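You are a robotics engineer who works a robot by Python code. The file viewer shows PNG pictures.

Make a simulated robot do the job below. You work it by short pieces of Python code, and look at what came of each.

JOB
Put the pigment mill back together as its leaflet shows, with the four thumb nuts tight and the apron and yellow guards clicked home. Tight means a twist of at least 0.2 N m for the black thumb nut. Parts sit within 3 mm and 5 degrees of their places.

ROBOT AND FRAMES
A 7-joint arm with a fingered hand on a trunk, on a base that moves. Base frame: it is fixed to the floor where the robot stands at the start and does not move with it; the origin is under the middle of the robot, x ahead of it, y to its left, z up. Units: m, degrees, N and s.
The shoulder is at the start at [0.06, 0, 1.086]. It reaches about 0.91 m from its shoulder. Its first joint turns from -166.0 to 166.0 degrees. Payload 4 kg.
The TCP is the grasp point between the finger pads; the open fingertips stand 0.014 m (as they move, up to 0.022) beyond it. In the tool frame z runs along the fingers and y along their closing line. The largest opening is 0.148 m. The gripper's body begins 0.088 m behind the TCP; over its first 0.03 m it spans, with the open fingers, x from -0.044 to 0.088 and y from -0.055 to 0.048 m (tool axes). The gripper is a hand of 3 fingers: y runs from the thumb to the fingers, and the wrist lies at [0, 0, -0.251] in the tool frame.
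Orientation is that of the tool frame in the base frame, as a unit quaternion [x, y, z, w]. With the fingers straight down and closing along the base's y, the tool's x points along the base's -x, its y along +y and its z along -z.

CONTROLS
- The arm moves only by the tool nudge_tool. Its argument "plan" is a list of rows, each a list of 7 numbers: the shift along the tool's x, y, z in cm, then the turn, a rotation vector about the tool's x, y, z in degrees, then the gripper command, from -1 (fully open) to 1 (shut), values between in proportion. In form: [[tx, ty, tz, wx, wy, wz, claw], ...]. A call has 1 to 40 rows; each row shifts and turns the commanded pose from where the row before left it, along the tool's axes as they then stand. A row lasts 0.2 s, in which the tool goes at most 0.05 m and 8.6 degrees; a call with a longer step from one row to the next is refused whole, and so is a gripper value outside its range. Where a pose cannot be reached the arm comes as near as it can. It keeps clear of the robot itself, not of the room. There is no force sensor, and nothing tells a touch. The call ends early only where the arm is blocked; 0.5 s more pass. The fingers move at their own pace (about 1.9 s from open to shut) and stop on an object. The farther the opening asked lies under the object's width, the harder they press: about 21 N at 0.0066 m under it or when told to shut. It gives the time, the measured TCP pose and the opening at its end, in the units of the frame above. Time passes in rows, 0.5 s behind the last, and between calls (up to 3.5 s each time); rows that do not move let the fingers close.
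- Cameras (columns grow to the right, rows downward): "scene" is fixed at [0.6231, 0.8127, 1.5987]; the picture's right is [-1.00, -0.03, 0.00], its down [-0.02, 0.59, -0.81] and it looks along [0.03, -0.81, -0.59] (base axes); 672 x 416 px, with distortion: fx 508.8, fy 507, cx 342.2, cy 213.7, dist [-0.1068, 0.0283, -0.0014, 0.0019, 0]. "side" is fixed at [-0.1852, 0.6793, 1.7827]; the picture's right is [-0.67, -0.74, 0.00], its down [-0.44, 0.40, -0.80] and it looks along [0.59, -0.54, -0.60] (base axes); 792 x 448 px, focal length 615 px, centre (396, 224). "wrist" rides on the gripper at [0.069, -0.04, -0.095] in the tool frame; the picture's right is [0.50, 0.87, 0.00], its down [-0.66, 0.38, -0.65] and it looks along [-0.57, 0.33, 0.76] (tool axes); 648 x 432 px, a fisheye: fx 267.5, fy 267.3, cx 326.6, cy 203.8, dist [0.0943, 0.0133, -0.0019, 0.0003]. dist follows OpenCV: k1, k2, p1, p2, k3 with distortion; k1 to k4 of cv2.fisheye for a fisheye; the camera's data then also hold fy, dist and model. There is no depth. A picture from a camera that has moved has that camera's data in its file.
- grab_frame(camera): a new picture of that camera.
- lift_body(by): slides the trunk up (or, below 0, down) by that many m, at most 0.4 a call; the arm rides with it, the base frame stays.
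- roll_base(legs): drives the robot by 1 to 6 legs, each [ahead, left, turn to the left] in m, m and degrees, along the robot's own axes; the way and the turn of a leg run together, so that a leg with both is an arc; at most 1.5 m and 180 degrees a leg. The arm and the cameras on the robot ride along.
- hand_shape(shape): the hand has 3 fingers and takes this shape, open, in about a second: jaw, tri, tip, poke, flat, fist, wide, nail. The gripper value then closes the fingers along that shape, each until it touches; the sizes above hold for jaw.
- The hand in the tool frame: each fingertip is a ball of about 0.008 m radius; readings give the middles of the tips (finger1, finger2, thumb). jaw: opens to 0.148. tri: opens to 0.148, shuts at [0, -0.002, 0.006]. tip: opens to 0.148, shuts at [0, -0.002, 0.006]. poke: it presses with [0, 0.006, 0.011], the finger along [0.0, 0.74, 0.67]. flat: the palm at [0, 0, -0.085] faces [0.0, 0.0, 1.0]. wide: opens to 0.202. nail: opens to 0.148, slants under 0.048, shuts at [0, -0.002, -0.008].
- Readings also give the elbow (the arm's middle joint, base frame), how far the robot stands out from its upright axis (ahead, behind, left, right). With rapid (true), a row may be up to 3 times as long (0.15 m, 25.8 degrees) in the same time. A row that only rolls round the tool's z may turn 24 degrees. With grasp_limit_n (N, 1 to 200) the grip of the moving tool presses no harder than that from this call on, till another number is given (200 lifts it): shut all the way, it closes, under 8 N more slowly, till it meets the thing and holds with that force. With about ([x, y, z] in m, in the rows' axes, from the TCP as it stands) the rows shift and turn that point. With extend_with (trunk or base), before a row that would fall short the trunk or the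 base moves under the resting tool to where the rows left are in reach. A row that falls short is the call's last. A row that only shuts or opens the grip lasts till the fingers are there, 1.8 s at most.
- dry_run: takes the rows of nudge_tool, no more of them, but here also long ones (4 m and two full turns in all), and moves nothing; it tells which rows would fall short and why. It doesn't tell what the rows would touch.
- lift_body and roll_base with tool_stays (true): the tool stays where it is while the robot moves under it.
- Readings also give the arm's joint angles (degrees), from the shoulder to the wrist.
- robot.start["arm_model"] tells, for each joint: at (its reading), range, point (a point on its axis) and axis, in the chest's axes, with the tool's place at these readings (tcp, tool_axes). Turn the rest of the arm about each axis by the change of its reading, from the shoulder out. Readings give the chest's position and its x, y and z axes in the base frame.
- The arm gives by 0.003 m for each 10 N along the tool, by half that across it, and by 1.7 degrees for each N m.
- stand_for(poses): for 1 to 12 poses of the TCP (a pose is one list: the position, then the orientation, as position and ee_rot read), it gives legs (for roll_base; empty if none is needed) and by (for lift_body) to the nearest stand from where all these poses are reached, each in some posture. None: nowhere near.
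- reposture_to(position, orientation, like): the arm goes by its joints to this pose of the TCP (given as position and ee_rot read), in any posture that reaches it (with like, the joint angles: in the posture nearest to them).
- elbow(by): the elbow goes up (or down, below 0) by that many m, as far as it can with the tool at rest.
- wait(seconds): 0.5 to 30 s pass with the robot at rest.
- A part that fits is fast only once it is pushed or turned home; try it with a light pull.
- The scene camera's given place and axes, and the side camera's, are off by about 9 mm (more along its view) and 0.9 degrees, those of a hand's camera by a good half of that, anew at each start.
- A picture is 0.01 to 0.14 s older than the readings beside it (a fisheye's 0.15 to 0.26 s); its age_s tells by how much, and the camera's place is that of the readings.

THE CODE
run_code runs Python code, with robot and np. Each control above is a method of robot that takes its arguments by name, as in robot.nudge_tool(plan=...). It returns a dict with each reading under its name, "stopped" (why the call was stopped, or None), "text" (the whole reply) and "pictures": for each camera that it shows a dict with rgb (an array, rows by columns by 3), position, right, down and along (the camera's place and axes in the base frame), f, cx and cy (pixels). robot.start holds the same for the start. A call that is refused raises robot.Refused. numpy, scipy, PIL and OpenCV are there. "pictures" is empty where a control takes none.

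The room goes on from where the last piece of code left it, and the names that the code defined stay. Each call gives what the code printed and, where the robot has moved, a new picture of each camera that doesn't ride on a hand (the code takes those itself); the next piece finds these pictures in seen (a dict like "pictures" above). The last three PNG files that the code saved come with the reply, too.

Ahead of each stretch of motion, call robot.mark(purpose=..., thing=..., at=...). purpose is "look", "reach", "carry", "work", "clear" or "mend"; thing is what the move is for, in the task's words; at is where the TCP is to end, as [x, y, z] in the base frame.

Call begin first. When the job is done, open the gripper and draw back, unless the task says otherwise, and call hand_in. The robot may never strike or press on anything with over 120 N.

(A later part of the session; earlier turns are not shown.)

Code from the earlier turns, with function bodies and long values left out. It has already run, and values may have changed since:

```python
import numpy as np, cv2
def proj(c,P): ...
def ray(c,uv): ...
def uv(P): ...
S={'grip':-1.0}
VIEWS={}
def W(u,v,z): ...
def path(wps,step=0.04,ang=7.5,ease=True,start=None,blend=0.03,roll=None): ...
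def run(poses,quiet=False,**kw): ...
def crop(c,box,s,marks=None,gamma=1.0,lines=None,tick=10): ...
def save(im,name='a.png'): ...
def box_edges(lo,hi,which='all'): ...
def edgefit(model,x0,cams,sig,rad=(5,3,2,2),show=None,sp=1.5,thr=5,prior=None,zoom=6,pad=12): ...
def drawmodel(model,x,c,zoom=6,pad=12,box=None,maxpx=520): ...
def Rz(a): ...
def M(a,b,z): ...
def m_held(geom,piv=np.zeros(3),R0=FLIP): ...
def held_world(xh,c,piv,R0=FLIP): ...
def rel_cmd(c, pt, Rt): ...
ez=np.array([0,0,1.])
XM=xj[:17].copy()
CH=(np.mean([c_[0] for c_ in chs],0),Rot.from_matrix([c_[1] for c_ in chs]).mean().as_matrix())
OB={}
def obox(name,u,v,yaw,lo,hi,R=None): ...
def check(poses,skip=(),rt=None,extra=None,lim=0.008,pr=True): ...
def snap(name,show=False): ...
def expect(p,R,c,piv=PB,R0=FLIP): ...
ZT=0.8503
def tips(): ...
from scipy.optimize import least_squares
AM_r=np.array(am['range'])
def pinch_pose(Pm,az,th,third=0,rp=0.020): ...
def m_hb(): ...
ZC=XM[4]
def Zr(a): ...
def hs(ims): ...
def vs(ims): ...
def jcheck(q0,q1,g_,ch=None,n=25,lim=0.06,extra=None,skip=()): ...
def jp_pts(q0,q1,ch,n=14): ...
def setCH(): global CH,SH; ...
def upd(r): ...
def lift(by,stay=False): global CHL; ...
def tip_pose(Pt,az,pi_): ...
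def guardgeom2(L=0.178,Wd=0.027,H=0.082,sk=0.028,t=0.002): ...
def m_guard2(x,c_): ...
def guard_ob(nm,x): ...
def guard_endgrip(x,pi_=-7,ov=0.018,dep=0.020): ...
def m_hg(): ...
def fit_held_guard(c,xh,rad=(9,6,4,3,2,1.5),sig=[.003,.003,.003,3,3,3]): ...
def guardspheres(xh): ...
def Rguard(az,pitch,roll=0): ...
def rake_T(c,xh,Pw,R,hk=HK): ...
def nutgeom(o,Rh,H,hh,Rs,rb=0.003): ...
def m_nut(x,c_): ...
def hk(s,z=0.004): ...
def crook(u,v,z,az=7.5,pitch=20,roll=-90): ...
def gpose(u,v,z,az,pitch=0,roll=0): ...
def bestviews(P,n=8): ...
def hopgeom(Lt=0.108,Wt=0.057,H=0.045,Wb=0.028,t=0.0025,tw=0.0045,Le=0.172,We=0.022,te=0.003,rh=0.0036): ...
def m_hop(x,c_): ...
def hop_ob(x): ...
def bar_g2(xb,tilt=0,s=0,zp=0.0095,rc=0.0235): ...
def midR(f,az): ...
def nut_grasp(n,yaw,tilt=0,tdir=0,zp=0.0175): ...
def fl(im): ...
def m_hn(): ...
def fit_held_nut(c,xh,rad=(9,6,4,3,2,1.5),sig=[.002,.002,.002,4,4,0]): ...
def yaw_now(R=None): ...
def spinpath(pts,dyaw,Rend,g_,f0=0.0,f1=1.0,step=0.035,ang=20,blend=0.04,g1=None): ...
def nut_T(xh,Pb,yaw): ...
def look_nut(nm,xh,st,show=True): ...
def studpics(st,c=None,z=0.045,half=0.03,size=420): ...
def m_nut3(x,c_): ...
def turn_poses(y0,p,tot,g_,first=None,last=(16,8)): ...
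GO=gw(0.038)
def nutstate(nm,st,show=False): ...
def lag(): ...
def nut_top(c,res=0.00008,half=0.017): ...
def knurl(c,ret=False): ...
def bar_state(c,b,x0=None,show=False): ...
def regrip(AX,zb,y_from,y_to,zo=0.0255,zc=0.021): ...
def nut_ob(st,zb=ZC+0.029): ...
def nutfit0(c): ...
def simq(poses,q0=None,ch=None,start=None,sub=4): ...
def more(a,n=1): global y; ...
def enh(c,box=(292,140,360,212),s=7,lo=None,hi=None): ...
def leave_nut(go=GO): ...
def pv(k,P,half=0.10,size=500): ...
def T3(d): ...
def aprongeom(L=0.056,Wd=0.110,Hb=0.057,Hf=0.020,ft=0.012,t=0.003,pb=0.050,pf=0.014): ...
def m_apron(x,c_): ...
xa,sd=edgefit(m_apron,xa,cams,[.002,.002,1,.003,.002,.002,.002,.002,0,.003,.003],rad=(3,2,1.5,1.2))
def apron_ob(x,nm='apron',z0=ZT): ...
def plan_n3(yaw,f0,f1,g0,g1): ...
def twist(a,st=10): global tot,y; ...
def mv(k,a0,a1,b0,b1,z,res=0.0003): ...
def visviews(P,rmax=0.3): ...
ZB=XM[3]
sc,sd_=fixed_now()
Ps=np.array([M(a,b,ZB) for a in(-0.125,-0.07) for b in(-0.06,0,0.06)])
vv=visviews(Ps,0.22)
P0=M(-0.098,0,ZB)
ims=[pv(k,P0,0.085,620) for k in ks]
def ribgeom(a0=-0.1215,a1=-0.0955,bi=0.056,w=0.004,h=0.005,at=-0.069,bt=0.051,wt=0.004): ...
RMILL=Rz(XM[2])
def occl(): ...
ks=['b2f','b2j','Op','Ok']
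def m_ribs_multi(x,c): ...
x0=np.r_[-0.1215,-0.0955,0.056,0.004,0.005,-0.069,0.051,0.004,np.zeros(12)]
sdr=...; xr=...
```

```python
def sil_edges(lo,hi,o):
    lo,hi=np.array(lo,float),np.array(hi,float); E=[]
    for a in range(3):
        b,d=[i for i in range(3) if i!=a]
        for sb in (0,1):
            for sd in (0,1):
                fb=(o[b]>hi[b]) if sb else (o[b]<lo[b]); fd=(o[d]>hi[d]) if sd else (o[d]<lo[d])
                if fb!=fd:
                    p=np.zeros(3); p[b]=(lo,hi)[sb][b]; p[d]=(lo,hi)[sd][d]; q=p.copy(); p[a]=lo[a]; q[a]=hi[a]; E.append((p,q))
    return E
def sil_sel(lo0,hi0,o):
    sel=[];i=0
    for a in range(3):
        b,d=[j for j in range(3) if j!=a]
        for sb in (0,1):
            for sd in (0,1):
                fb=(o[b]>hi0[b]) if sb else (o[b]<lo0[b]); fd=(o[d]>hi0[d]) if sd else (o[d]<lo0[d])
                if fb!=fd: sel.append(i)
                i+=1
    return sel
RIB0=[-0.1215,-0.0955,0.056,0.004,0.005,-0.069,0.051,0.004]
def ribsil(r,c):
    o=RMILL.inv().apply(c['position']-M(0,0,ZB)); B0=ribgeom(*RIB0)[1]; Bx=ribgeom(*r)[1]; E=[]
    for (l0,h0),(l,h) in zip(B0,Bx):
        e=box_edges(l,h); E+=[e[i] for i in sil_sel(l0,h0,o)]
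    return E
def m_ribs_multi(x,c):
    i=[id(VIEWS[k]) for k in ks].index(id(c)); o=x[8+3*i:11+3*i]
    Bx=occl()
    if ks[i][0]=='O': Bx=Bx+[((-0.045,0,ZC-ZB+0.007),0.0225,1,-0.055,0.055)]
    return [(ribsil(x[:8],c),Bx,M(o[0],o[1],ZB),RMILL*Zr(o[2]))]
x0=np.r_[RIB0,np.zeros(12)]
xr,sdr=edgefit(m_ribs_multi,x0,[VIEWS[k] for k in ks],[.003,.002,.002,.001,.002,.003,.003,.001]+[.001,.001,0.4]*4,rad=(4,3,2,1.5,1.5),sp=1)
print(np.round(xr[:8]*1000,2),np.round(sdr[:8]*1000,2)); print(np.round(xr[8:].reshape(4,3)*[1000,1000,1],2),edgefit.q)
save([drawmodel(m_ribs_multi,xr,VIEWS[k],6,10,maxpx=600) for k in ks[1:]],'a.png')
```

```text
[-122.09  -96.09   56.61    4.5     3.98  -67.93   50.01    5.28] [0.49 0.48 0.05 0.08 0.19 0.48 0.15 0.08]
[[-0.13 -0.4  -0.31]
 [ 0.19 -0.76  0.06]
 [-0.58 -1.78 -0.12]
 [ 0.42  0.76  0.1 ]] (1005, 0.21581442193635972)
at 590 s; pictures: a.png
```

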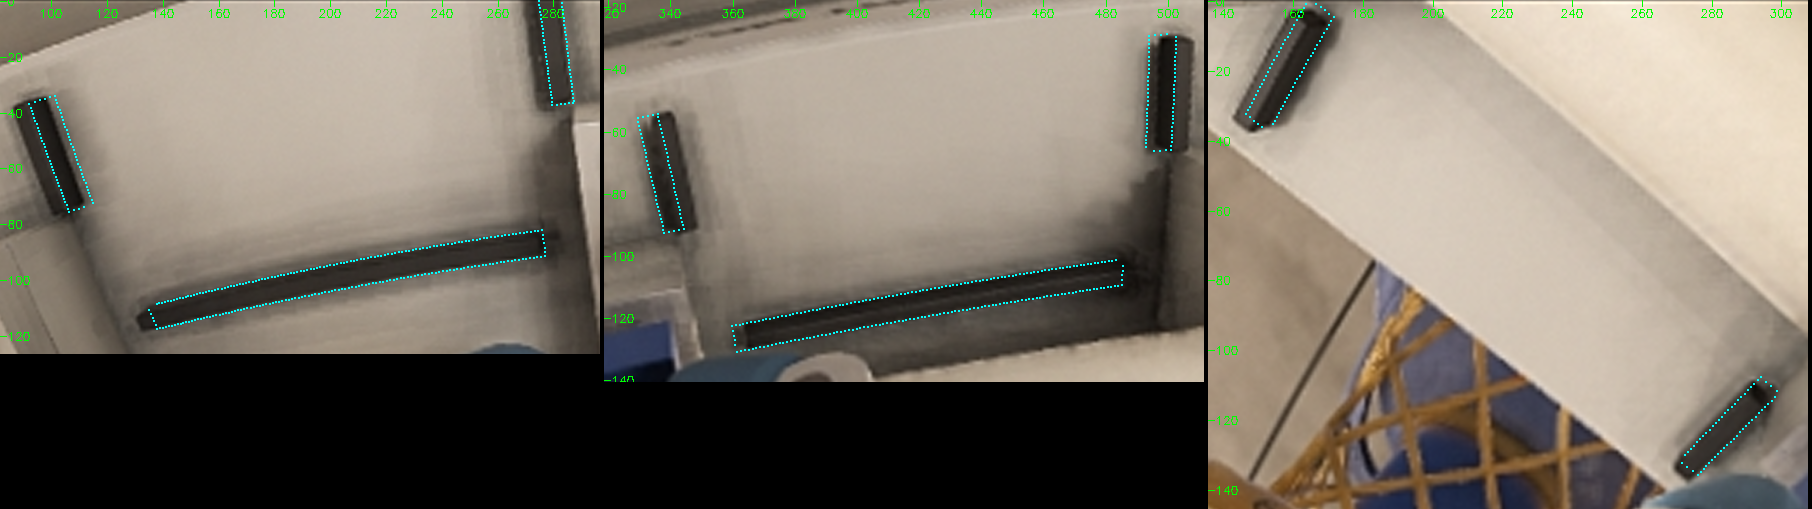

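```python
best=None
for h0,b0 in((0.008,0.056),(0.007,0.0555),(0.010,0.056)):
    x0=np.r_[-0.122,-0.096,b0,0.0045,h0,-0.068,0.051,0.004,np.zeros(12)]
    xr,sdr=edgefit(m_ribs_multi,x0,[VIEWS[k] for k in ks],[.003,.002,.002,.001,.002,.003,.003,.001]+[.001,.001,0.4]*4,rad=(6,5,4,3,2,1.5),sp=1,thr=25)
    print(np.round(xr[:8]*1000,2)); print(np.round(xr[8:].reshape(4,3)*[1000,1000,1],2).tolist(),edgefit.q)
    if best is None or edgefit.q[0]/edgefit.q[1]>best[0]: best=(edgefit.q[0]/edgefit.q[1],xr)
xr=best[1]
save([drawmodel(m_ribs_multi,xr,VIEWS[k],6,10,maxpx=600) for k in ks[1:]],'a.png')
```

```text
[-122.31  -96.52   55.05    7.5     6.56  -68.33   49.68    4.46]
[[0.28, -1.75, -0.26], [0.64, -2.29, 0.06], [-0.28, -0.36, -0.24], [-0.84, -0.14, -0.02]] (973, 0.15790708925626218)
[-122.32  -96.52   55.06    7.5     6.53  -68.33   49.69    4.47]
[[0.28, -1.76, -0.26], [0.64, -2.3, 0.06], [-0.28, -0.36, -0.25], [-0.85, -0.12, -0.01]] (972, 0.15530600816879014)
[-122.3   -96.53   55.03    7.49    6.63  -68.33   49.66    4.44]
[[0.27, -1.72, -0.26], [0.63, -2.27, 0.06], [-0.29, -0.37, -0.24], [-0.82, -0.15, -0.02]] (975, 0.15729936520469978)
at 590 s; pictures: a.png
```

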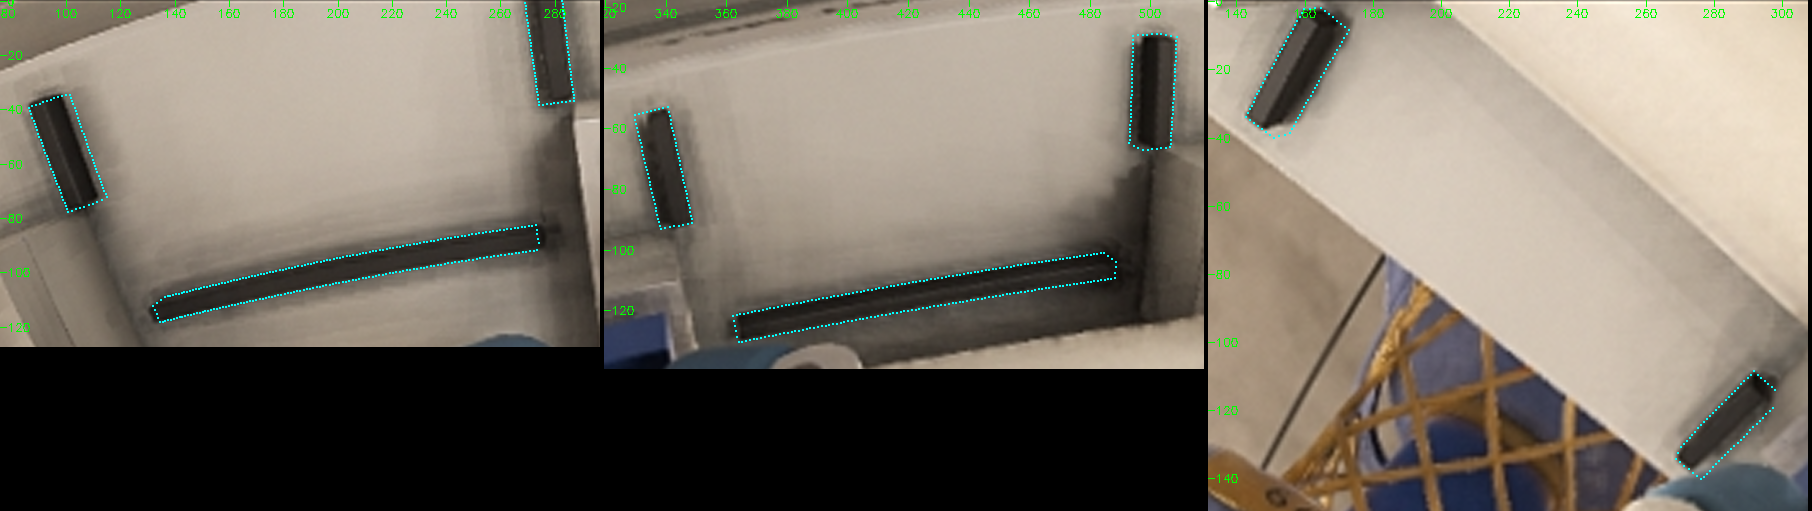

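```python
RIB=xr[:8].copy(); RIB0=list(RIB)
for i,(lo,hi) in enumerate(ribgeom(*RIB)[1]): obox('rib%d'%i,XM[0],XM[1],XM[2],np.array(lo)+ZB*ez,np.array(hi)+ZB*ez)
xa[:2]=(0.4965,-0.4593); apron_ob(xa)
LA=np.array([-0.0977,0,0])
def apron_tool(p,R,xc=-0.0125,zc=0.022,rp=0.072):
    az=np.degrees(np.arctan2(*uv(R.apply([1,0,0]))[[1,0]]))
    return pinch_pose(p+R.apply([xc,0,zc]),az+180,0,2,rp)
pA,RA=apron_tool(W(xa[0],xa[1],ZT),Rz(xa[2])); pS,RS=apron_tool(M(LA[0],0,ZB),RMILL)
print(uv(pA),uv(pS))
check([(pA+h*ez,RA,-1) for h in(0.06,0.04,0.02,0.01,0)],lim=0.03)
check([(pS+h*ez,RS,-1) for h in(0.06,0.04,0.02,0.01,0)],rt=0.0735,lim=0.03)
check([(pS+h*ez,RS,-1) for h in(0.06,0.04,0.02,0.01,0)],lim=0.03)
ps=leave_nut(); p1=ps[-1][0]+0.045*ez
for dz in(-0.068,-0.09,-0.12):
    top=pA+(0.10-dz)*ez
    ps1=ps+path([(p1,S['cR'],GO),(np.r_[top[:2],max(top[2],p1[2])],RA,-1)],start=ps[-1])
    Q,E,e=simq(ps1,sub=2); ch=(CH[0]+dz*ez,CH[1]); st=(ps1[-1][0]+dz*ez,RA,-1)
    ps2=path([(pA,RA,-1),(pA+0.14*ez,RA,-1),(pS+0.07*ez,RS,-1),(pS,RS,-1)],start=st); Q2,E2,e2=simq(ps2,q0=Q[-1],ch=ch,start=st[:2],sub=2)
    print(dz,np.round(Q[-1]),np.round(E[-1],3),e,'|',np.round(Q2[-1]),np.round(E2[-1],3),E2[:,1].min(),e2,np.round(Q2.min(0)),np.round(Q2.max(0)))
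print(AM_r.T)
```

```text
[ 0.4638 -0.4235  0.8783] [ 0.4137 -0.2369  0.9485]
clearance mm {'table': (14.6, 4), 'base': (3.7, 4), 'cheekR': (11.5, 4), 'studNR': (7.2, 3), 'seat-1-1': (7.1, 4), 'seatR1_g-1': (20.7, 4), 'seatR2_s': (5.4, 4), 'seatR2_g-1': (-5.1, 4), 'barRs': (-1.9, 4), 'NFR': (-2.8, 2), 'apronP0': (13.3, 4), 'apronF0-1': (9.8, 4), 'apronF01': (9.8, 4), 'apronP1': (7.8, 4), 'apronF1-1': (4.9, 4), 'apronF11': (4.9, 4), 'apronP2': (6.3, 4), 'apronF2-1': (3.3, 4), 'apronF21': (3.3, 4), 'apronP3': (7.3, 4), 'apronF3-1': (5.0, 4), 'apronF31': (5.0, 4), 'apronP4': (13.0, 4), 'apronF4-1': (12.2, 4), 'apronF41': (12.2, 4), 'apronP5': (20.9, 4), 'apronF5-1': (20.9, 3), 'apronF51': (20.9, 3)}
clearance mm {'base': (13.8, 4), 'cheekL': (4.5, 4), 'studNL': (17.3, 2), 'cheekR': (4.5, 4), 'studNR': (17.3, 2), 'barLs': (4.5, 2), 'barRs': (4.5, 2), 'NFR': (6.8, 1), 'NFL': (7.1, 1), 'rib0': (7.3, 4), 'rib1': (7.3, 4)}
clearance mm {'base': (13.8, 4), 'cheekL': (1.2, 3), 'studNL': (13.2, 1), 'cheekR': (1.2, 3), 'studNR': (13.2, 1), 'barLs': (1.7, 2), 'barRs': (1.7, 2), 'NFR': (4.2, 1), 'NFL': (4.2, 1), 'rib0': (9.3, 4), 'rib1': (9.3, 4)}
-0.068 [-18.   4. -48. 126.   4.  52.  15.] [ 0.231 -0.276  1.483] 7.806475558619433e-07 | [-34.  -7. -26. 145.  -5.  41.  13.] [ 0.178 -0.284  1.419] -0.3105486324604197 1.9512061627302446e-06 [-34. -16. -48. 125.  -9.  35.  -2.] [ -8.  19. -24. 145.  21.  57.  19.]
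-0.09 [-18.   3. -48. 125.   3.  53.  16.] [ 0.224 -0.278  1.484] 7.716335789995874e-07 | [-35. -11. -26. 143.  -6.  46.  15.] [ 0.161 -0.295  1.396] -0.3167028349422055 1.8302839946957158e-06 [-35. -18. -48. 123.  -9.  38.   1.] [-10.  16. -23. 143.  18.  62.  21.]
-0.12 [-19.  -1. -48. 122.  -1.  59.  20.] [ 0.204 -0.284  1.486] 7.400804517120935e-07 | [-35. -15. -25. 140.  -8.  53.  16.] [ 0.142 -0.308  1.363] -0.3238082656920102 1.6793727482416983e-06 [-35. -20. -48. 119. -10.  43.   6.] [-13.  12. -22. 140.  13.  68.  23.]
[[-164.  -84. -147.    2. -164. -115. -172.]
 [ 164.  118.  147.  147.  164.  115.  172.]]
at 590 s; pictures: none, as the robot has not moved
```

```python
for cc,q in((sc,(451,195)),(sd_,((1578-945)/1.3,385/1.3))):
    d=ray(cc,q); d=d[1] if isinstance(d,tuple) else d; d=np.ravel(d)
    for v_ in(-0.2,-0.265,-0.33):
        t=(v_-uv(cc['position'])[1])/uv(d)[1]; print(np.round(uv(cc['position']+t*d),3),end=' ')
    print()
def apron_tool(p,R,xc=-0.0125,zc=0.022,rp=0.072,third=0):
    az=np.degrees(np.arctan2(*uv(R.apply([1,0,0]))[[1,0]]))
    return pinch_pose(p+R.apply([xc,0,zc]),az+180,0,third,rp)
pA,RA=apron_tool(W(xa[0],xa[1],ZT),Rz(xa[2])); pS,RS=apron_tool(M(LA[0],0,ZB),RMILL)
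check([(pA+h*ez,RA,-1) for h in(0.12,0.1,0.08,0.06,0.04,0.02,0.01,0)],lim=0.02)
check([(pS+h*ez,RS,-1) for h in(0.06,0.04,0.02,0.01,0)],rt=0.0735,lim=0.02)
ps=leave_nut(); p1=ps[-1][0]+0.045*ez
for dz in(-0.068,-0.10):
    top=np.r_[pA[:2],p1[2]]
    ps1=ps+path([(p1,S['cR'],GO),(top,RA,-1)],start=ps[-1])
    Q,E,e=simq(ps1,sub=2); ch=(CH[0]+dz*ez,CH[1]); st=(ps1[-1][0]+dz*ez,RA,-1)
    ps2=path([(pA,RA,-1),(pA+0.14*ez,RA,-1),(pS+0.07*ez,RS,-1),(pS,RS,-1)],start=st); Q2,E2,e2=simq(ps2,q0=Q[-1],ch=ch,start=st[:2],sub=2)
    print(dz,np.round(Q[-1]),np.round(E[-1],3),e,'|',np.round(Q2[-1]),np.round(E2[-1],3),E2[:,1].min(),E2[:,1].max(),e2,np.round(Q2.min(0)),np.round(Q2.max(0)))
```

```text
[ 0.38  -0.2    1.004] [ 0.346 -0.265  0.958] [ 0.312 -0.33   0.911] 
[ 0.343 -0.2    0.882] [ 0.367 -0.265  0.818] [ 0.391 -0.33   0.754] 
clearance mm {'table': (14.6, 7), 'base': (3.7, 7), 'apronP0': (13.3, 7), 'apronF0-1': (9.7, 7), 'apronF01': (9.8, 7), 'apronP1': (7.8, 7), 'apronF1-1': (4.7, 7), 'apronF11': (4.9, 7), 'apronP2': (6.2, 7), 'apronF2-1': (3.2, 7), 'apronF21': (3.3, 7), 'apronP3': (7.2, 7), 'apronF3-1': (4.8, 7), 'apronF31': (5.0, 7), 'apronP4': (12.9, 7), 'apronF4-1': (12.3, 7), 'apronF41': (12.2, 7)}
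clearance mm {'base': (13.8, 4), 'cheekL': (4.5, 4), 'studNL': (17.3, 2), 'cheekR': (4.9, 4), 'studNR': (18.3, 2), 'barLs': (4.5, 2), 'barRs': (5.3, 2), 'NFR': (7.6, 1), 'NFL': (7.1, 1), 'rib0': (7.3, 4), 'rib1': (7.3, 4)}
-0.068 [  -3.    3.  -33.  126.    2.   51. -104.] [ 0.227 -0.282  1.483] 1.2606974442159764e-06 | [ -20.   -7.  -13.  145.   -2.   41. -110.] [ 0.177 -0.274  1.419] -0.28911926334636745 -0.2738098755884688 1.4955154660428464e-06 [ -20.  -15.  -33.  125.   -5.   34. -115.] [   3.   17.  -12.  145.   14.   57. -102.]
-0.1 [  -3.    3.  -33.  126.    2.   51. -104.] [ 0.227 -0.282  1.483] 1.2606974442159764e-06 | [ -21.  -11.  -13.  142.   -3.   49. -109.] [ 0.151 -0.284  1.386] -0.2955861974313911 -0.2818332349647662 1.1954968646142805e-06 [ -21.  -17.  -33.  121.   -6.   41. -110.] [  -0.   11.  -12.  142.    9.   64. -100.]
at 590 s; pictures: none, as the robot has not moved
```

```python
ps=leave_nut(); p1=ps[-1][0]+0.042*ez
robot.mark(purpose='clear',thing='thumb nut',at=[float(x) for x in p1])
check(ps[1:]+[(p1,S['cR'],GO)],skip=('NRL',),lim=0.01)
run(ps+path([(p1,S['cR'],GO)],start=ps[-1],step=0.025,ease=False),grasp_limit_n=200)
top=np.r_[pA[:2],p1[2]+0.004]
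robot.mark(purpose='reach',thing='apron',at=[float(x) for x in pA])
ps1=path([(top,RA,-1)],step=0.035); check(ps1,lim=0.03); Q,E,e=simq(ps1,sub=2); print(E[:,1].min(),e)
if E[:,1].min()>-0.4 and run(ps1):
    lift(-0.10); c=snap('Ta'); print(tips())
    save([c['rgb'],drawmodel(m_apron,xa,c,4,25)],'a.png')
```

```text
clearance mm {}
t 591.6 stop None p [0.6611 0.0141 1.0561] err mm [-0.3  0.1 -0.4] deg [-0.24 -0.09 -0.01] w 0.0382 q [-32.2, 27.4, -26.6, 94.8, 13.4, 61.1, 11.7] trunk [-0.584, 0.006]
clearance mm {'NRL': (29.8, 0)}
-0.2820876665288787 1.26481716027562e-06
t 594.5 stop None p [ 0.5599 -0.2825  1.0599] err mm [-0.7  0.7 -0.6] deg [ 0.23 -0.23 -0.19] w 0.1202 q [-0.2, 2.8, -30.3, 126.1, 2.0, 51.3, -103.4] trunk [-0.584, 0.006]
t 596.4 stop None p [ 0.5596 -0.2824  0.9615] err mm [-1.   0.8  1. ] deg [-0.01 -0.34 -0.31] w 0.1472 q [-4.2, 3.0, -34.3, 126.0, 2.2, 51.4, -103.4] trunk [-0.484, 0.106]
[0.1834, -0.2242, 1.0494] [ 0.1841 -0.2239  1.0496]
[[70.3, 40.7, 5.5], [-70.6, 41.1, 6.2], [-0.8, -81.7, 6.8]]
at 596 s; pictures: scene, side, a.png
```

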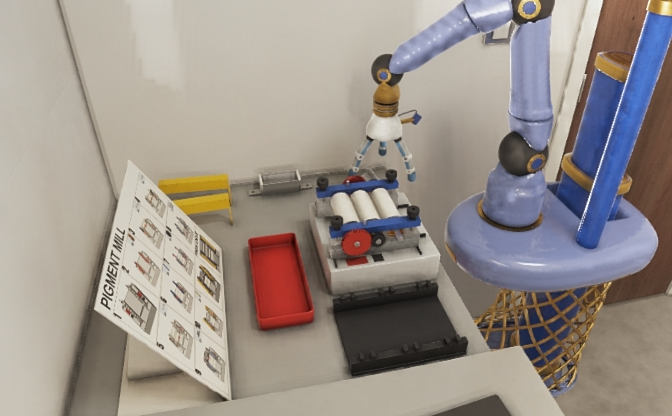

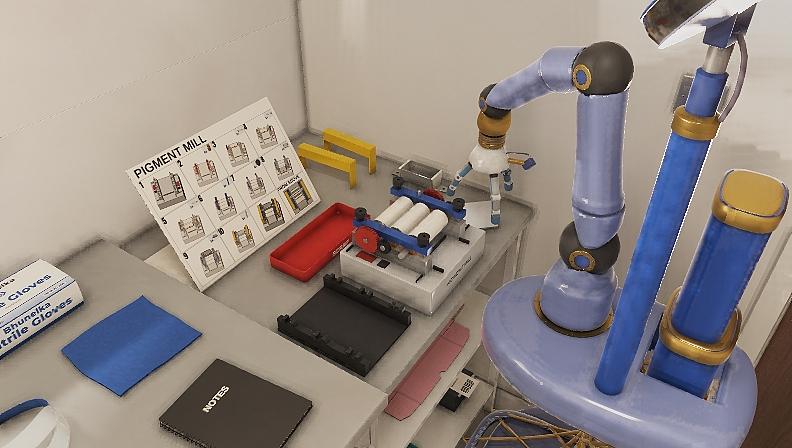

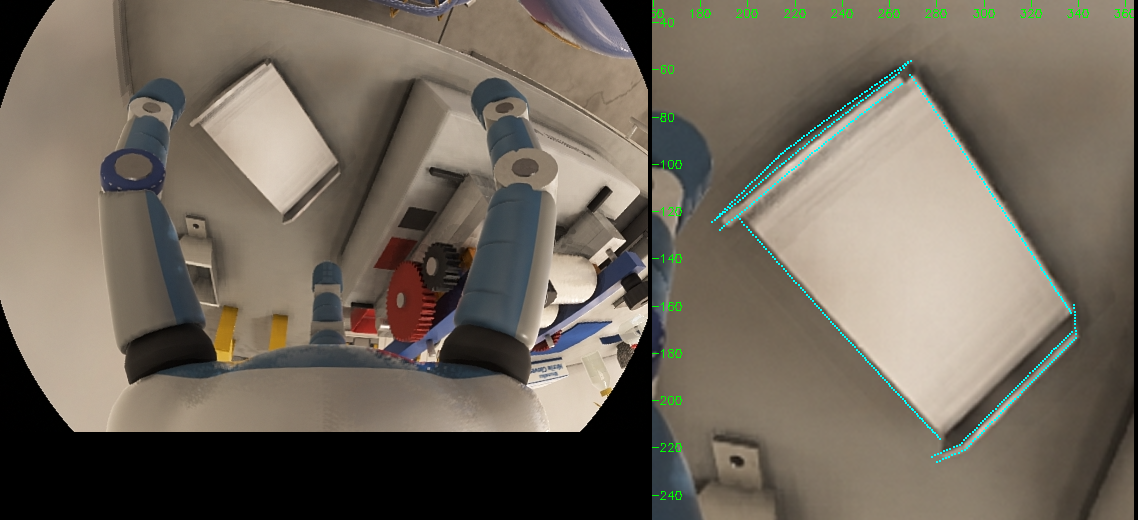

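```python
ks=['Ta','Sb','b1d','Ol','Nh']
def m_ap_multi(x,c):
    i=[id(VIEWS[k]) for k in ks].index(id(c)); o=x[11+3*(i-1):14+3*(i-1)] if i else np.zeros(3)
    return [(*aprongeom(*x[3:11]),W(x[0]+o[0],x[1]+o[1],ZT+o[2]),Rz(x[2]))]
x0=np.r_[xa,np.zeros(12)]
xm,sdm=edgefit(m_ap_multi,x0,[VIEWS[k] for k in ks],[.003,.003,2,.002,.002,.002,.002,.003,.001,.003,.004]+[.0015,.0015,.001]*4,rad=(5,4,3,2,1.5),sp=1.5)
print(np.round(xm[:11],4),np.round(sdm[:11]*1000,2)); print(np.round(xm[11:].reshape(4,3)*1000,1).tolist(),edgefit.q)
save([drawmodel(m_ap_multi,xm,VIEWS[k],6,10,maxpx=600) for k in ('Ta','Sb','Ol')],'a.png')
```

```text
[  0.4959  -0.4577 -47.4987   0.0567   0.1082   0.0592   0.0233   0.0113   0.0026   0.051    0.0097] [ 0.14  0.08 44.74  0.11  0.14  0.17  0.21  0.18  0.05  0.27  0.38]
[[0.9, -0.6, -2.5], [-0.3, -1.1, -0.4], [2.3, 0.3, 1.1], [4.1, -0.3, 2.4]] (1743, 0.15991647641136542)
at 596 s; pictures: a.png
```

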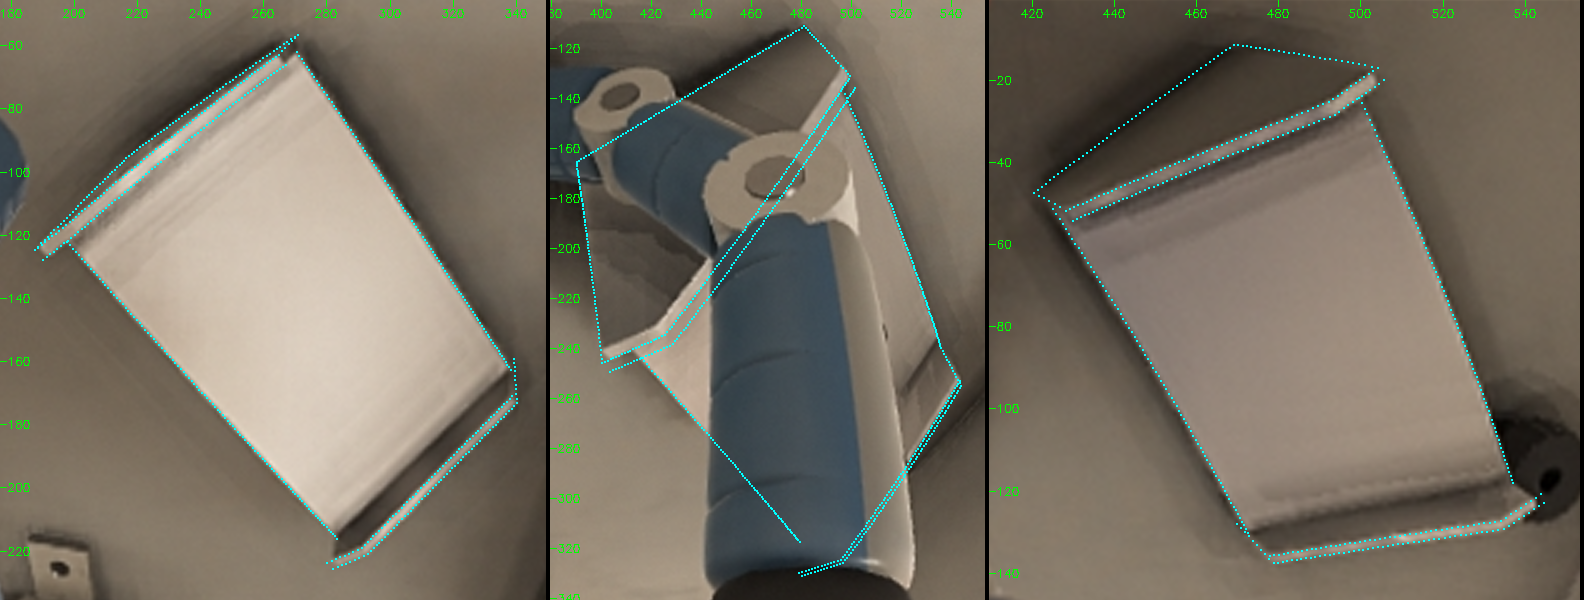

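```python
xa=xm[:11].copy(); apron_ob(xa); AG=aprongeom(*xa[3:11])
pA,RA=apron_tool(W(xa[0],xa[1],ZT),Rz(xa[2]),xc=-0.0125,zc=0.022,rp=0.0715)
pc,Rc=rel_cmd(c,pA,RA)
ps=path([(pc+0.04*ez,Rc,-1),(pc,Rc,-1)],step=0.022); check([(p-(pc-pA),R,g) for p,R,g in ps],lim=0.008)
run(ps+[ps[-1]]); c=snap('Tb'); print(tips())
xb,_=edgefit(m_apron,xa,[c],[.003,.003,2]+[0]*8,rad=(6,4,3,2,1.5)); print(xb[:3],edgefit.q)
print('tips on apron',np.round(Rz(xb[2]).inv().apply(c['P']+c['Rt'].apply(np.array(S['r']['fingertips']))-W(xb[0],xb[1],ZT))*1000,1))
save([c['rgb'],drawmodel(m_apron,xb,c,4,25)],'a.png')
```

```text
clearance mm {'base': (3.4, 4), 'apronF1-1': (4.9, 4), 'apronF11': (5.4, 4), 'apronP2': (6.5, 4), 'apronF2-1': (3.3, 4), 'apronF21': (3.9, 4), 'apronP3': (7.2, 4), 'apronF3-1': (4.5, 4), 'apronF31': (5.4, 4)}
t 597.7 stop None p [ 0.5594 -0.2823  0.8775] err mm [-0.4  0.  -0.2] deg [ 0.03  0.08 -0.09] w 0.1472 q [0.3, 14.7, -31.3, 131.5, 12.5, 37.0, -113.3] trunk [-0.484, 0.106]
[[70.3, 40.7, 5.5], [-70.6, 41.1, 6.2], [-0.8, -81.7, 6.8]]
[  0.495   -0.4576 -47.1267] (250, 0.2123610621728753)
tips on apron [[-128.9    0.9   22.4]
 [  -6.8   71.2   20.6]
 [  -6.4  -70.    20.6]]
at 598 s; pictures: scene, side, a.png
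```

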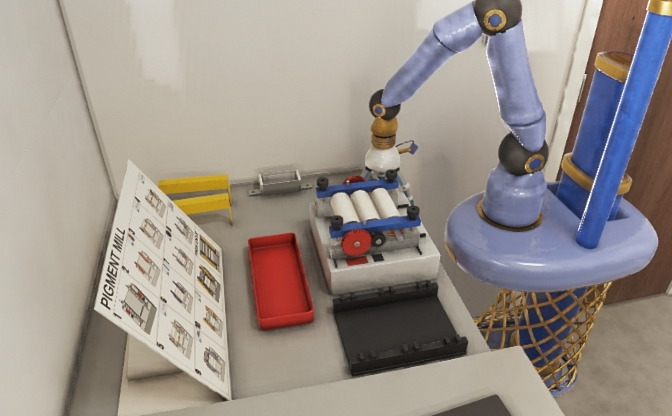

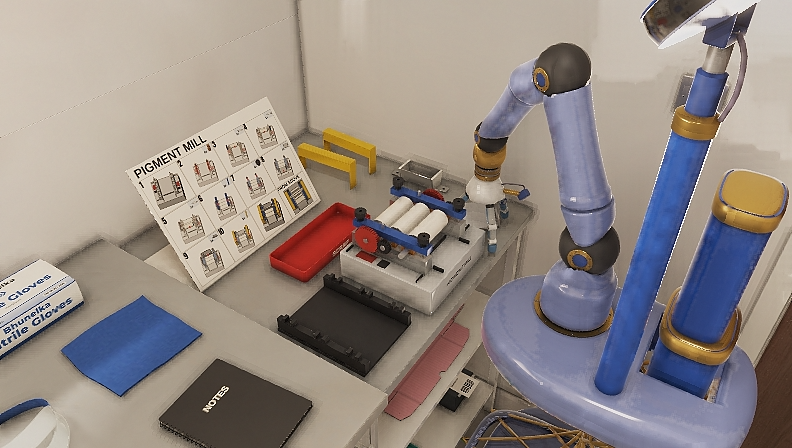

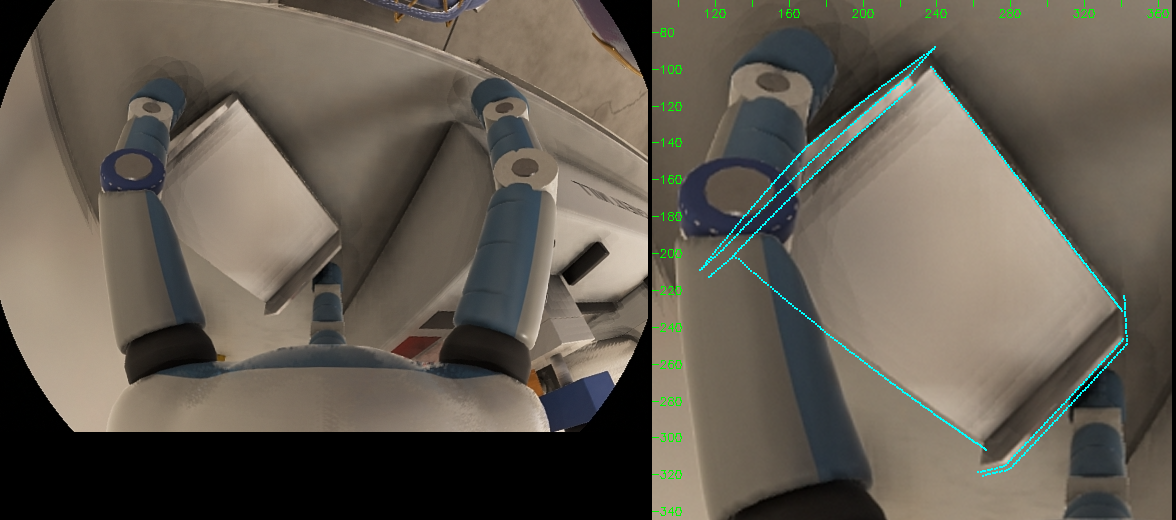

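```python
ks=['Ta','Tb']
x0=np.r_[xa,np.zeros(3)]; x0[:3]=xb[:3]; x0[4]=0.106; x0[5]=0.057; x0[6]=0.020
xm,sdm=edgefit(m_ap_multi,x0,[VIEWS[k] for k in ks],[.003,.003,2,.003,.003,.003,.004,.003,.001,.004,.005]+[.0005,.0005,.0005],rad=(7,5,4,3,2,1.5),sp=1.5)
print(np.round(xm[:11],4),np.round(sdm[:11]*1000,2)); print(np.round(xm[11:]*1000,1).tolist(),edgefit.q)
save([drawmodel(m_ap_multi,xm,VIEWS[k],6,10,maxpx=800) for k in ks],'a.png')
```

```text
[  0.4959  -0.4595 -47.2605   0.0595   0.1058   0.0582   0.0231   0.0147   0.0026   0.0469   0.0102] [ 0.37  0.15 66.66  0.37  0.4   0.54  0.69  0.45  0.06  0.66  0.77]
[-1.1, 0.3, 0.4] (709, 0.13928448774420604)
at 598 s; pictures: a.png
```

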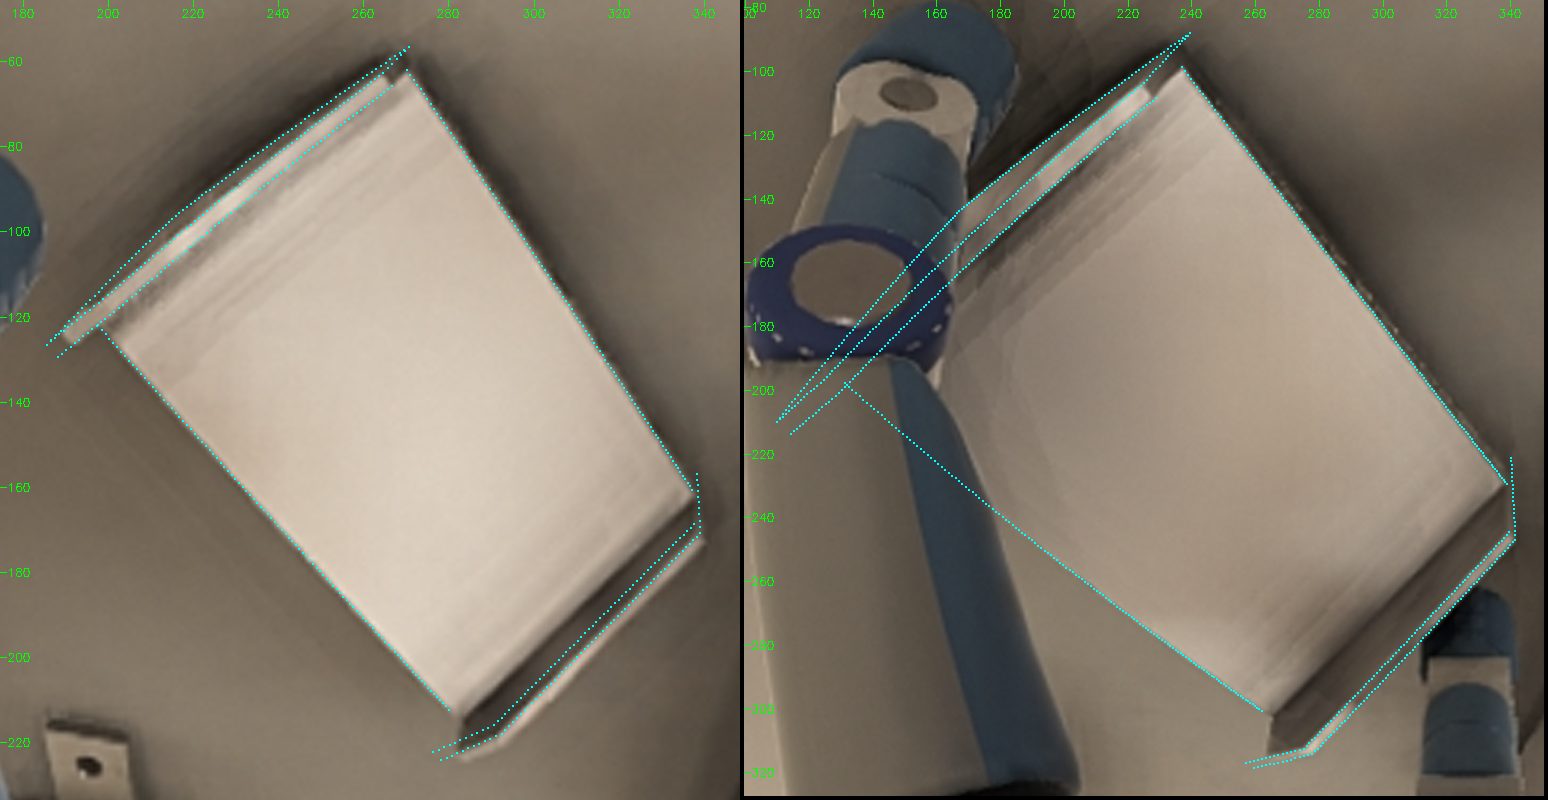

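```python
def appts(x):
    L,Wd,Hb,Hf,ft,t,pb,pf=x[3:11]; d={}
    for nm,s in(('n',-1),('f',1)):
        d[nm+'tb_o']=(L/2,s*Wd/2,Hb); d[nm+'tb_i']=(L/2,s*(Wd/2-t),Hb); d[nm+'tf_o']=(-L/2,s*Wd/2,Hf); d[nm+'tf_i']=(-L/2,s*(Wd/2-t),Hf); d[nm+'k_o']=(L/2-ft,s*Wd/2,Hb)
        d[nm+'pf']=(-L/2,s*(Wd/2-t),pf); d[nm+'pb']=(L/2,s*(Wd/2-t),pb); d[nm+'bf']=(-L/2,s*Wd/2,0); d[nm+'bb']=(L/2,s*Wd/2,0)
    return d
obs={'Ta':{'ntb_o':(189,124),'ntb_i':(191,126.5),'ntf_o':(264.5,63.3),'ntf_i':(266.5,65.5),'npf':(270,62.5),'fpf':(338,162),'fpb':(282,214.5),'ftb_o':(283.3,224),'ftf_o':(340,173),'fk_o':(292.5,220),'npb':(199.5,123.5)},
 'Tb':{'ntf_o':(224.5,104),'ntf_i':(227,107.5),'npf':(237,99),'fpf':(338.5,229.5),'fpb':(265,302),'ftb_o':(264.5,315),'fk_o':(278,313.5),'ftf_o':(341,246)},
 'Sb':{'ntb_o':(400,243),'nk_o':(424,235),'ntf_o':(498,131),'nbf':(481,112),'nbb':(390,166),'ftf_o':(543,254)}}
def res(y):
    x=y[:11]; d=appts(x); o=[]
    for i,(k,ob) in enumerate(obs.items()):
        off=y[11+3*i:14+3*i]
        for n_,q in ob.items(): o+=list((proj(VIEWS[k],W(x[0]+off[0],x[1]+off[1],ZT+off[2])+Rz(x[2]).apply(d[n_]))[0]-q)/(0.6 if k!='Sb' else 1.2))
        o+=list(off/(0.0007 if k!='Sb' else 0.0015))
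    return np.array(o+list((x[3:]-xa[3:])/0.004))
so=least_squares(res,np.r_[xa,np.zeros(9)],x_scale=np.r_[.001,.001,1,np.full(17,.001)]); xm=so.x
print(np.round(xm[:11],4),np.round(xm[11:]*1000,1),np.sqrt(np.mean(so.fun**2))); print(np.round(np.sqrt(np.diag(np.linalg.inv(so.jac.T@so.jac)))[:11]*1000,2))
save([drawmodel(m_apron,xm[:11],VIEWS[k],6,10,maxpx=800) for k in ks],'a.png')
```

```text
[  0.496   -0.4578 -47.1742   0.0559   0.1079   0.057    0.0215   0.0102   0.0026   0.0479   0.0085] [ 0.3  0.4  0.3 -0.4 -0.2 -0.6  0.4 -0.7 -0.7] 0.9211425664298468
[  0.73   0.48 108.84   0.38   0.66   0.6    0.8    0.35   0.2    0.71   0.93]
at 598 s; pictures: a.png
```

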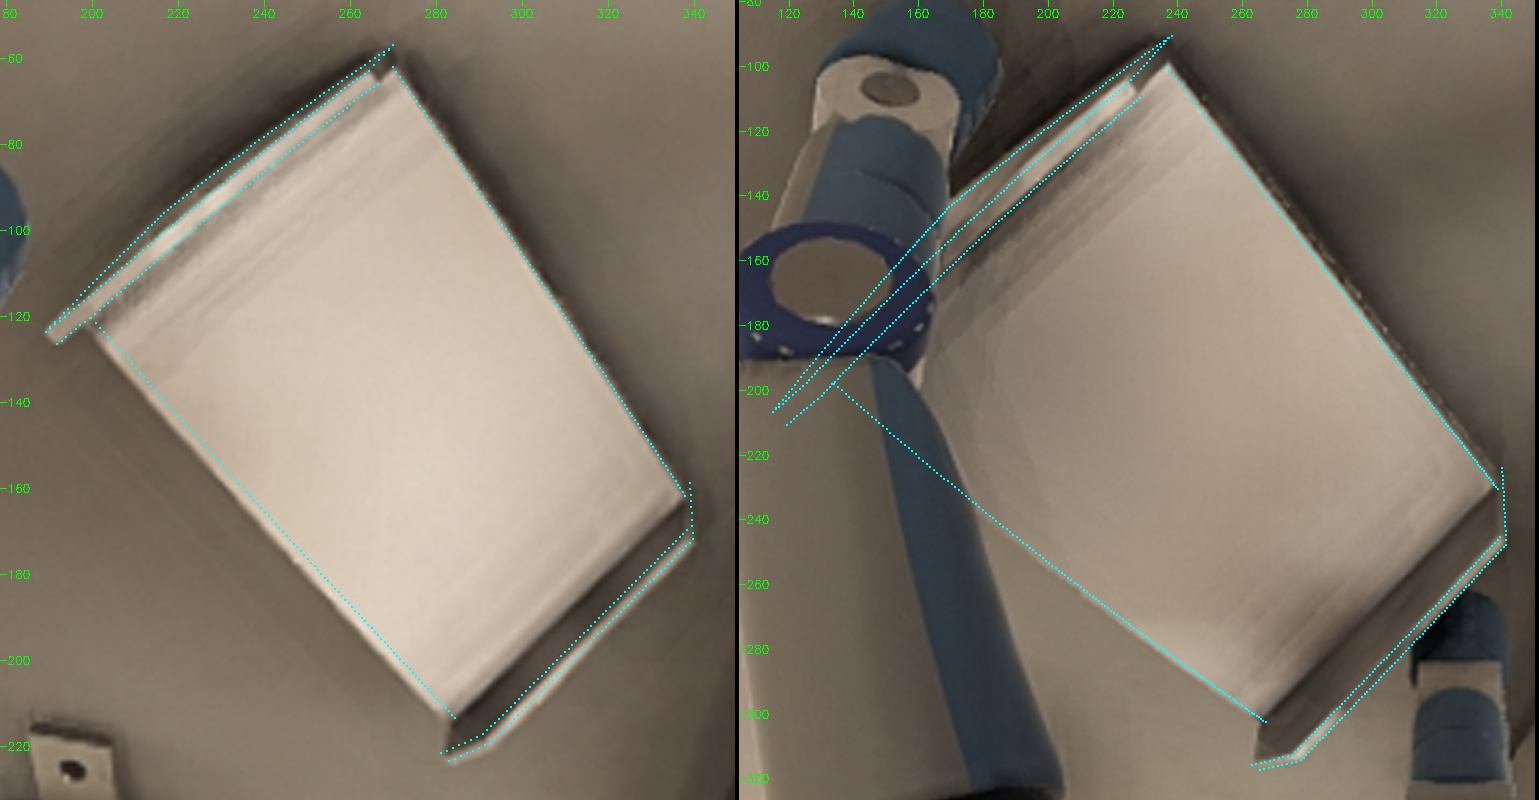

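```python
xa=xm[:11].copy(); apron_ob(xa)
def aprongeom2():
    E,Bx=aprongeom(*xa[3:11]); L,Wd,Hb,Hf,ft,t,pb,pf=xa[3:11]
    E[-2]=(np.array([L/2,-Wd/2+t,pb]),np.array([L/2,Wd/2-t,pb])); return E,Bx
AG=aprongeom2(); PA_=np.array([-0.0125,0,0.022]); RA0=RA.inv()*Rz(xa[2]); m_ha=m_held(AG,PA_,RA0)
xh=expect(W(xa[0],xa[1],ZT),Rz(xa[2]),c,PA_,RA0); print(xh)
robot.mark(purpose='reach',thing='apron',at=[float(x) for x in pA])
run([(S['cp'],S['cR'],-0.25)]*3); c=snap('Tc'); print(tips())
def fit_ha(c,xh,rad=(9,6,4,3,2,1.5),sig=[.003,.003,.003,3,3,3]):
    c.pop('hm',None); xh,sd=edgefit(m_ha,xh,[c],sig,rad=rad,sp=1.5); p,R=held_world(xh,c,PA_,RA0); T=c['P']+c['Rt'].apply(np.array(S['r']['fingertips']))
    print('held',np.round(xh[:3]*1000,1),np.round(xh[3:],2),edgefit.q,'sd',np.round(sd[:3]*1000,2),np.round(sd[3:],2),'world',uv(p),'rot',np.round((RMILL.inv()*R).as_euler('ZYX',degrees=True),2)); print('tips on part',np.round(R.inv().apply(T-p)*1000,1).tolist()); return xh
save([c['rgb'],drawmodel(m_ha,xh,c,4,25)],'a.png')
```

```text
[-0.0312 -0.0178  0.0051  0.0082 -0.4453  0.1609]
t 599.2 stop None p [ 0.5594 -0.2824  0.8776] err mm [-0.4 -0.1 -0.1] deg [ 0.03  0.08 -0.2 ] w 0.0919 q [0.3, 14.6, -31.3, 131.5, 12.6, 36.9, -113.4] trunk [-0.484, 0.106]
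[[19.3, 10.5, -0.2], [-48.0, 43.9, 5.9], [0.0, -67.4, 5.6]]
at 599 s; pictures: scene, side, a.png
```

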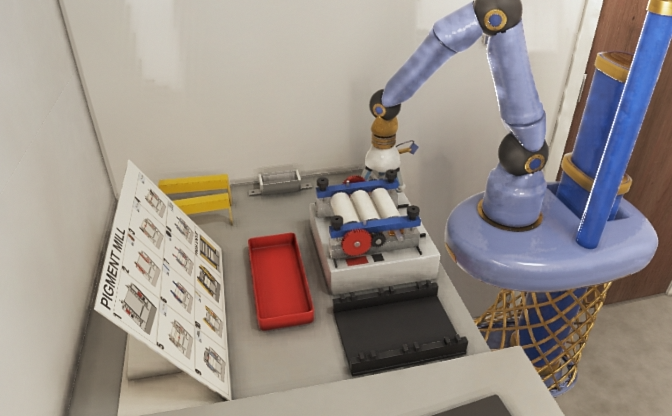

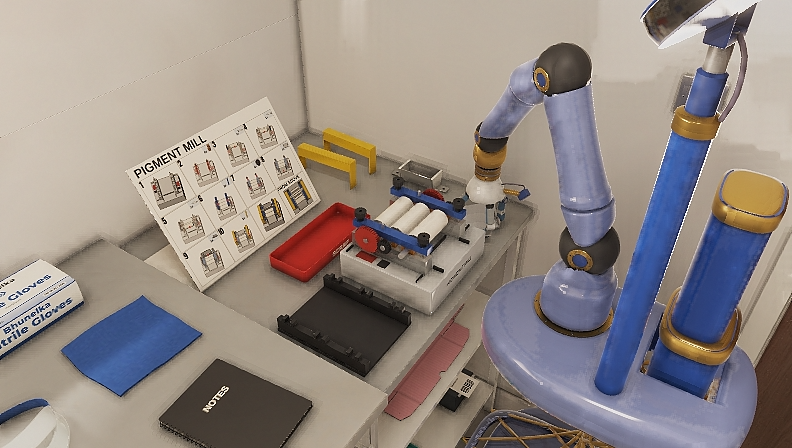

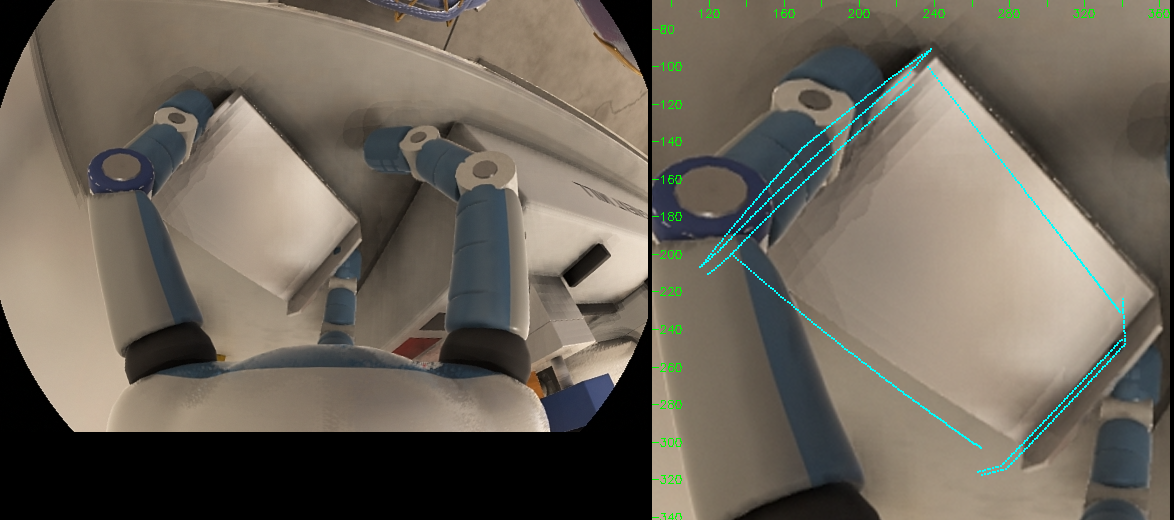

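```python
T=np.array(S['r']['fingertips']); xh=np.r_[(T[1]+T[2])/2,0,0,-6.7]; xh[2]=0.0051
xh=fit_ha(c,xh,sig=[.003,.003,.001,1,1,3]); im1=drawmodel(m_ha,xh,c,4,25)
robot.mark(purpose='carry',thing='apron',at=[float(x) for x in pS])
p0=S['cp'].copy(); run([(p0+h*ez,S['cR'],S['grip']) for h in(0.004,0.012,0.024,0.03)]); c=snap('Td'); print(tips())
xh=fit_ha(c,xh); save([im1,drawmodel(m_ha,xh,c,4,25)],'a.png')
```

```text
held [-22.9 -13.3   4.2] [-0.14 -0.62 -6.11] (235, 0.16871538242150041) sd [0.09 0.07 0.19] [0.21 0.29 0.11] world [ 0.4906 -0.4501  0.8516] rot [-40.33  -0.16   0.3 ]
tips on part [[-60.7, 5.0, 26.8], [-12.4, 62.5, 19.9], [-11.9, -58.7, 21.0]]
t 600.5 stop None p [ 0.5599 -0.2826  0.9074] err mm [ 0.1 -0.3 -0.3] deg [ 0.03  0.08 -0.2 ] w 0.0912 q [-1.4, 10.2, -32.7, 129.8, 8.1, 42.3, -109.4] trunk [-0.484, 0.106]
[[22.6, 13.0, 3.0], [-52.1, 40.0, 4.9], [0.4, -67.4, 4.4]]
held [-24.1 -14.    3.2] [-1.17  2.87 -4.2 ] (224, 0.14266110177768582) sd [0.1  0.06 0.21] [0.2  0.29 0.11] world [ 0.49   -0.4511  0.882 ] rot [-42.26   3.46  -0.39]
tips on part [[-66.2, 4.3, 19.3], [-10.3, 60.8, 20.7], [-11.6, -58.8, 20.5]]
at 601 s; pictures: scene, side, a.png
```

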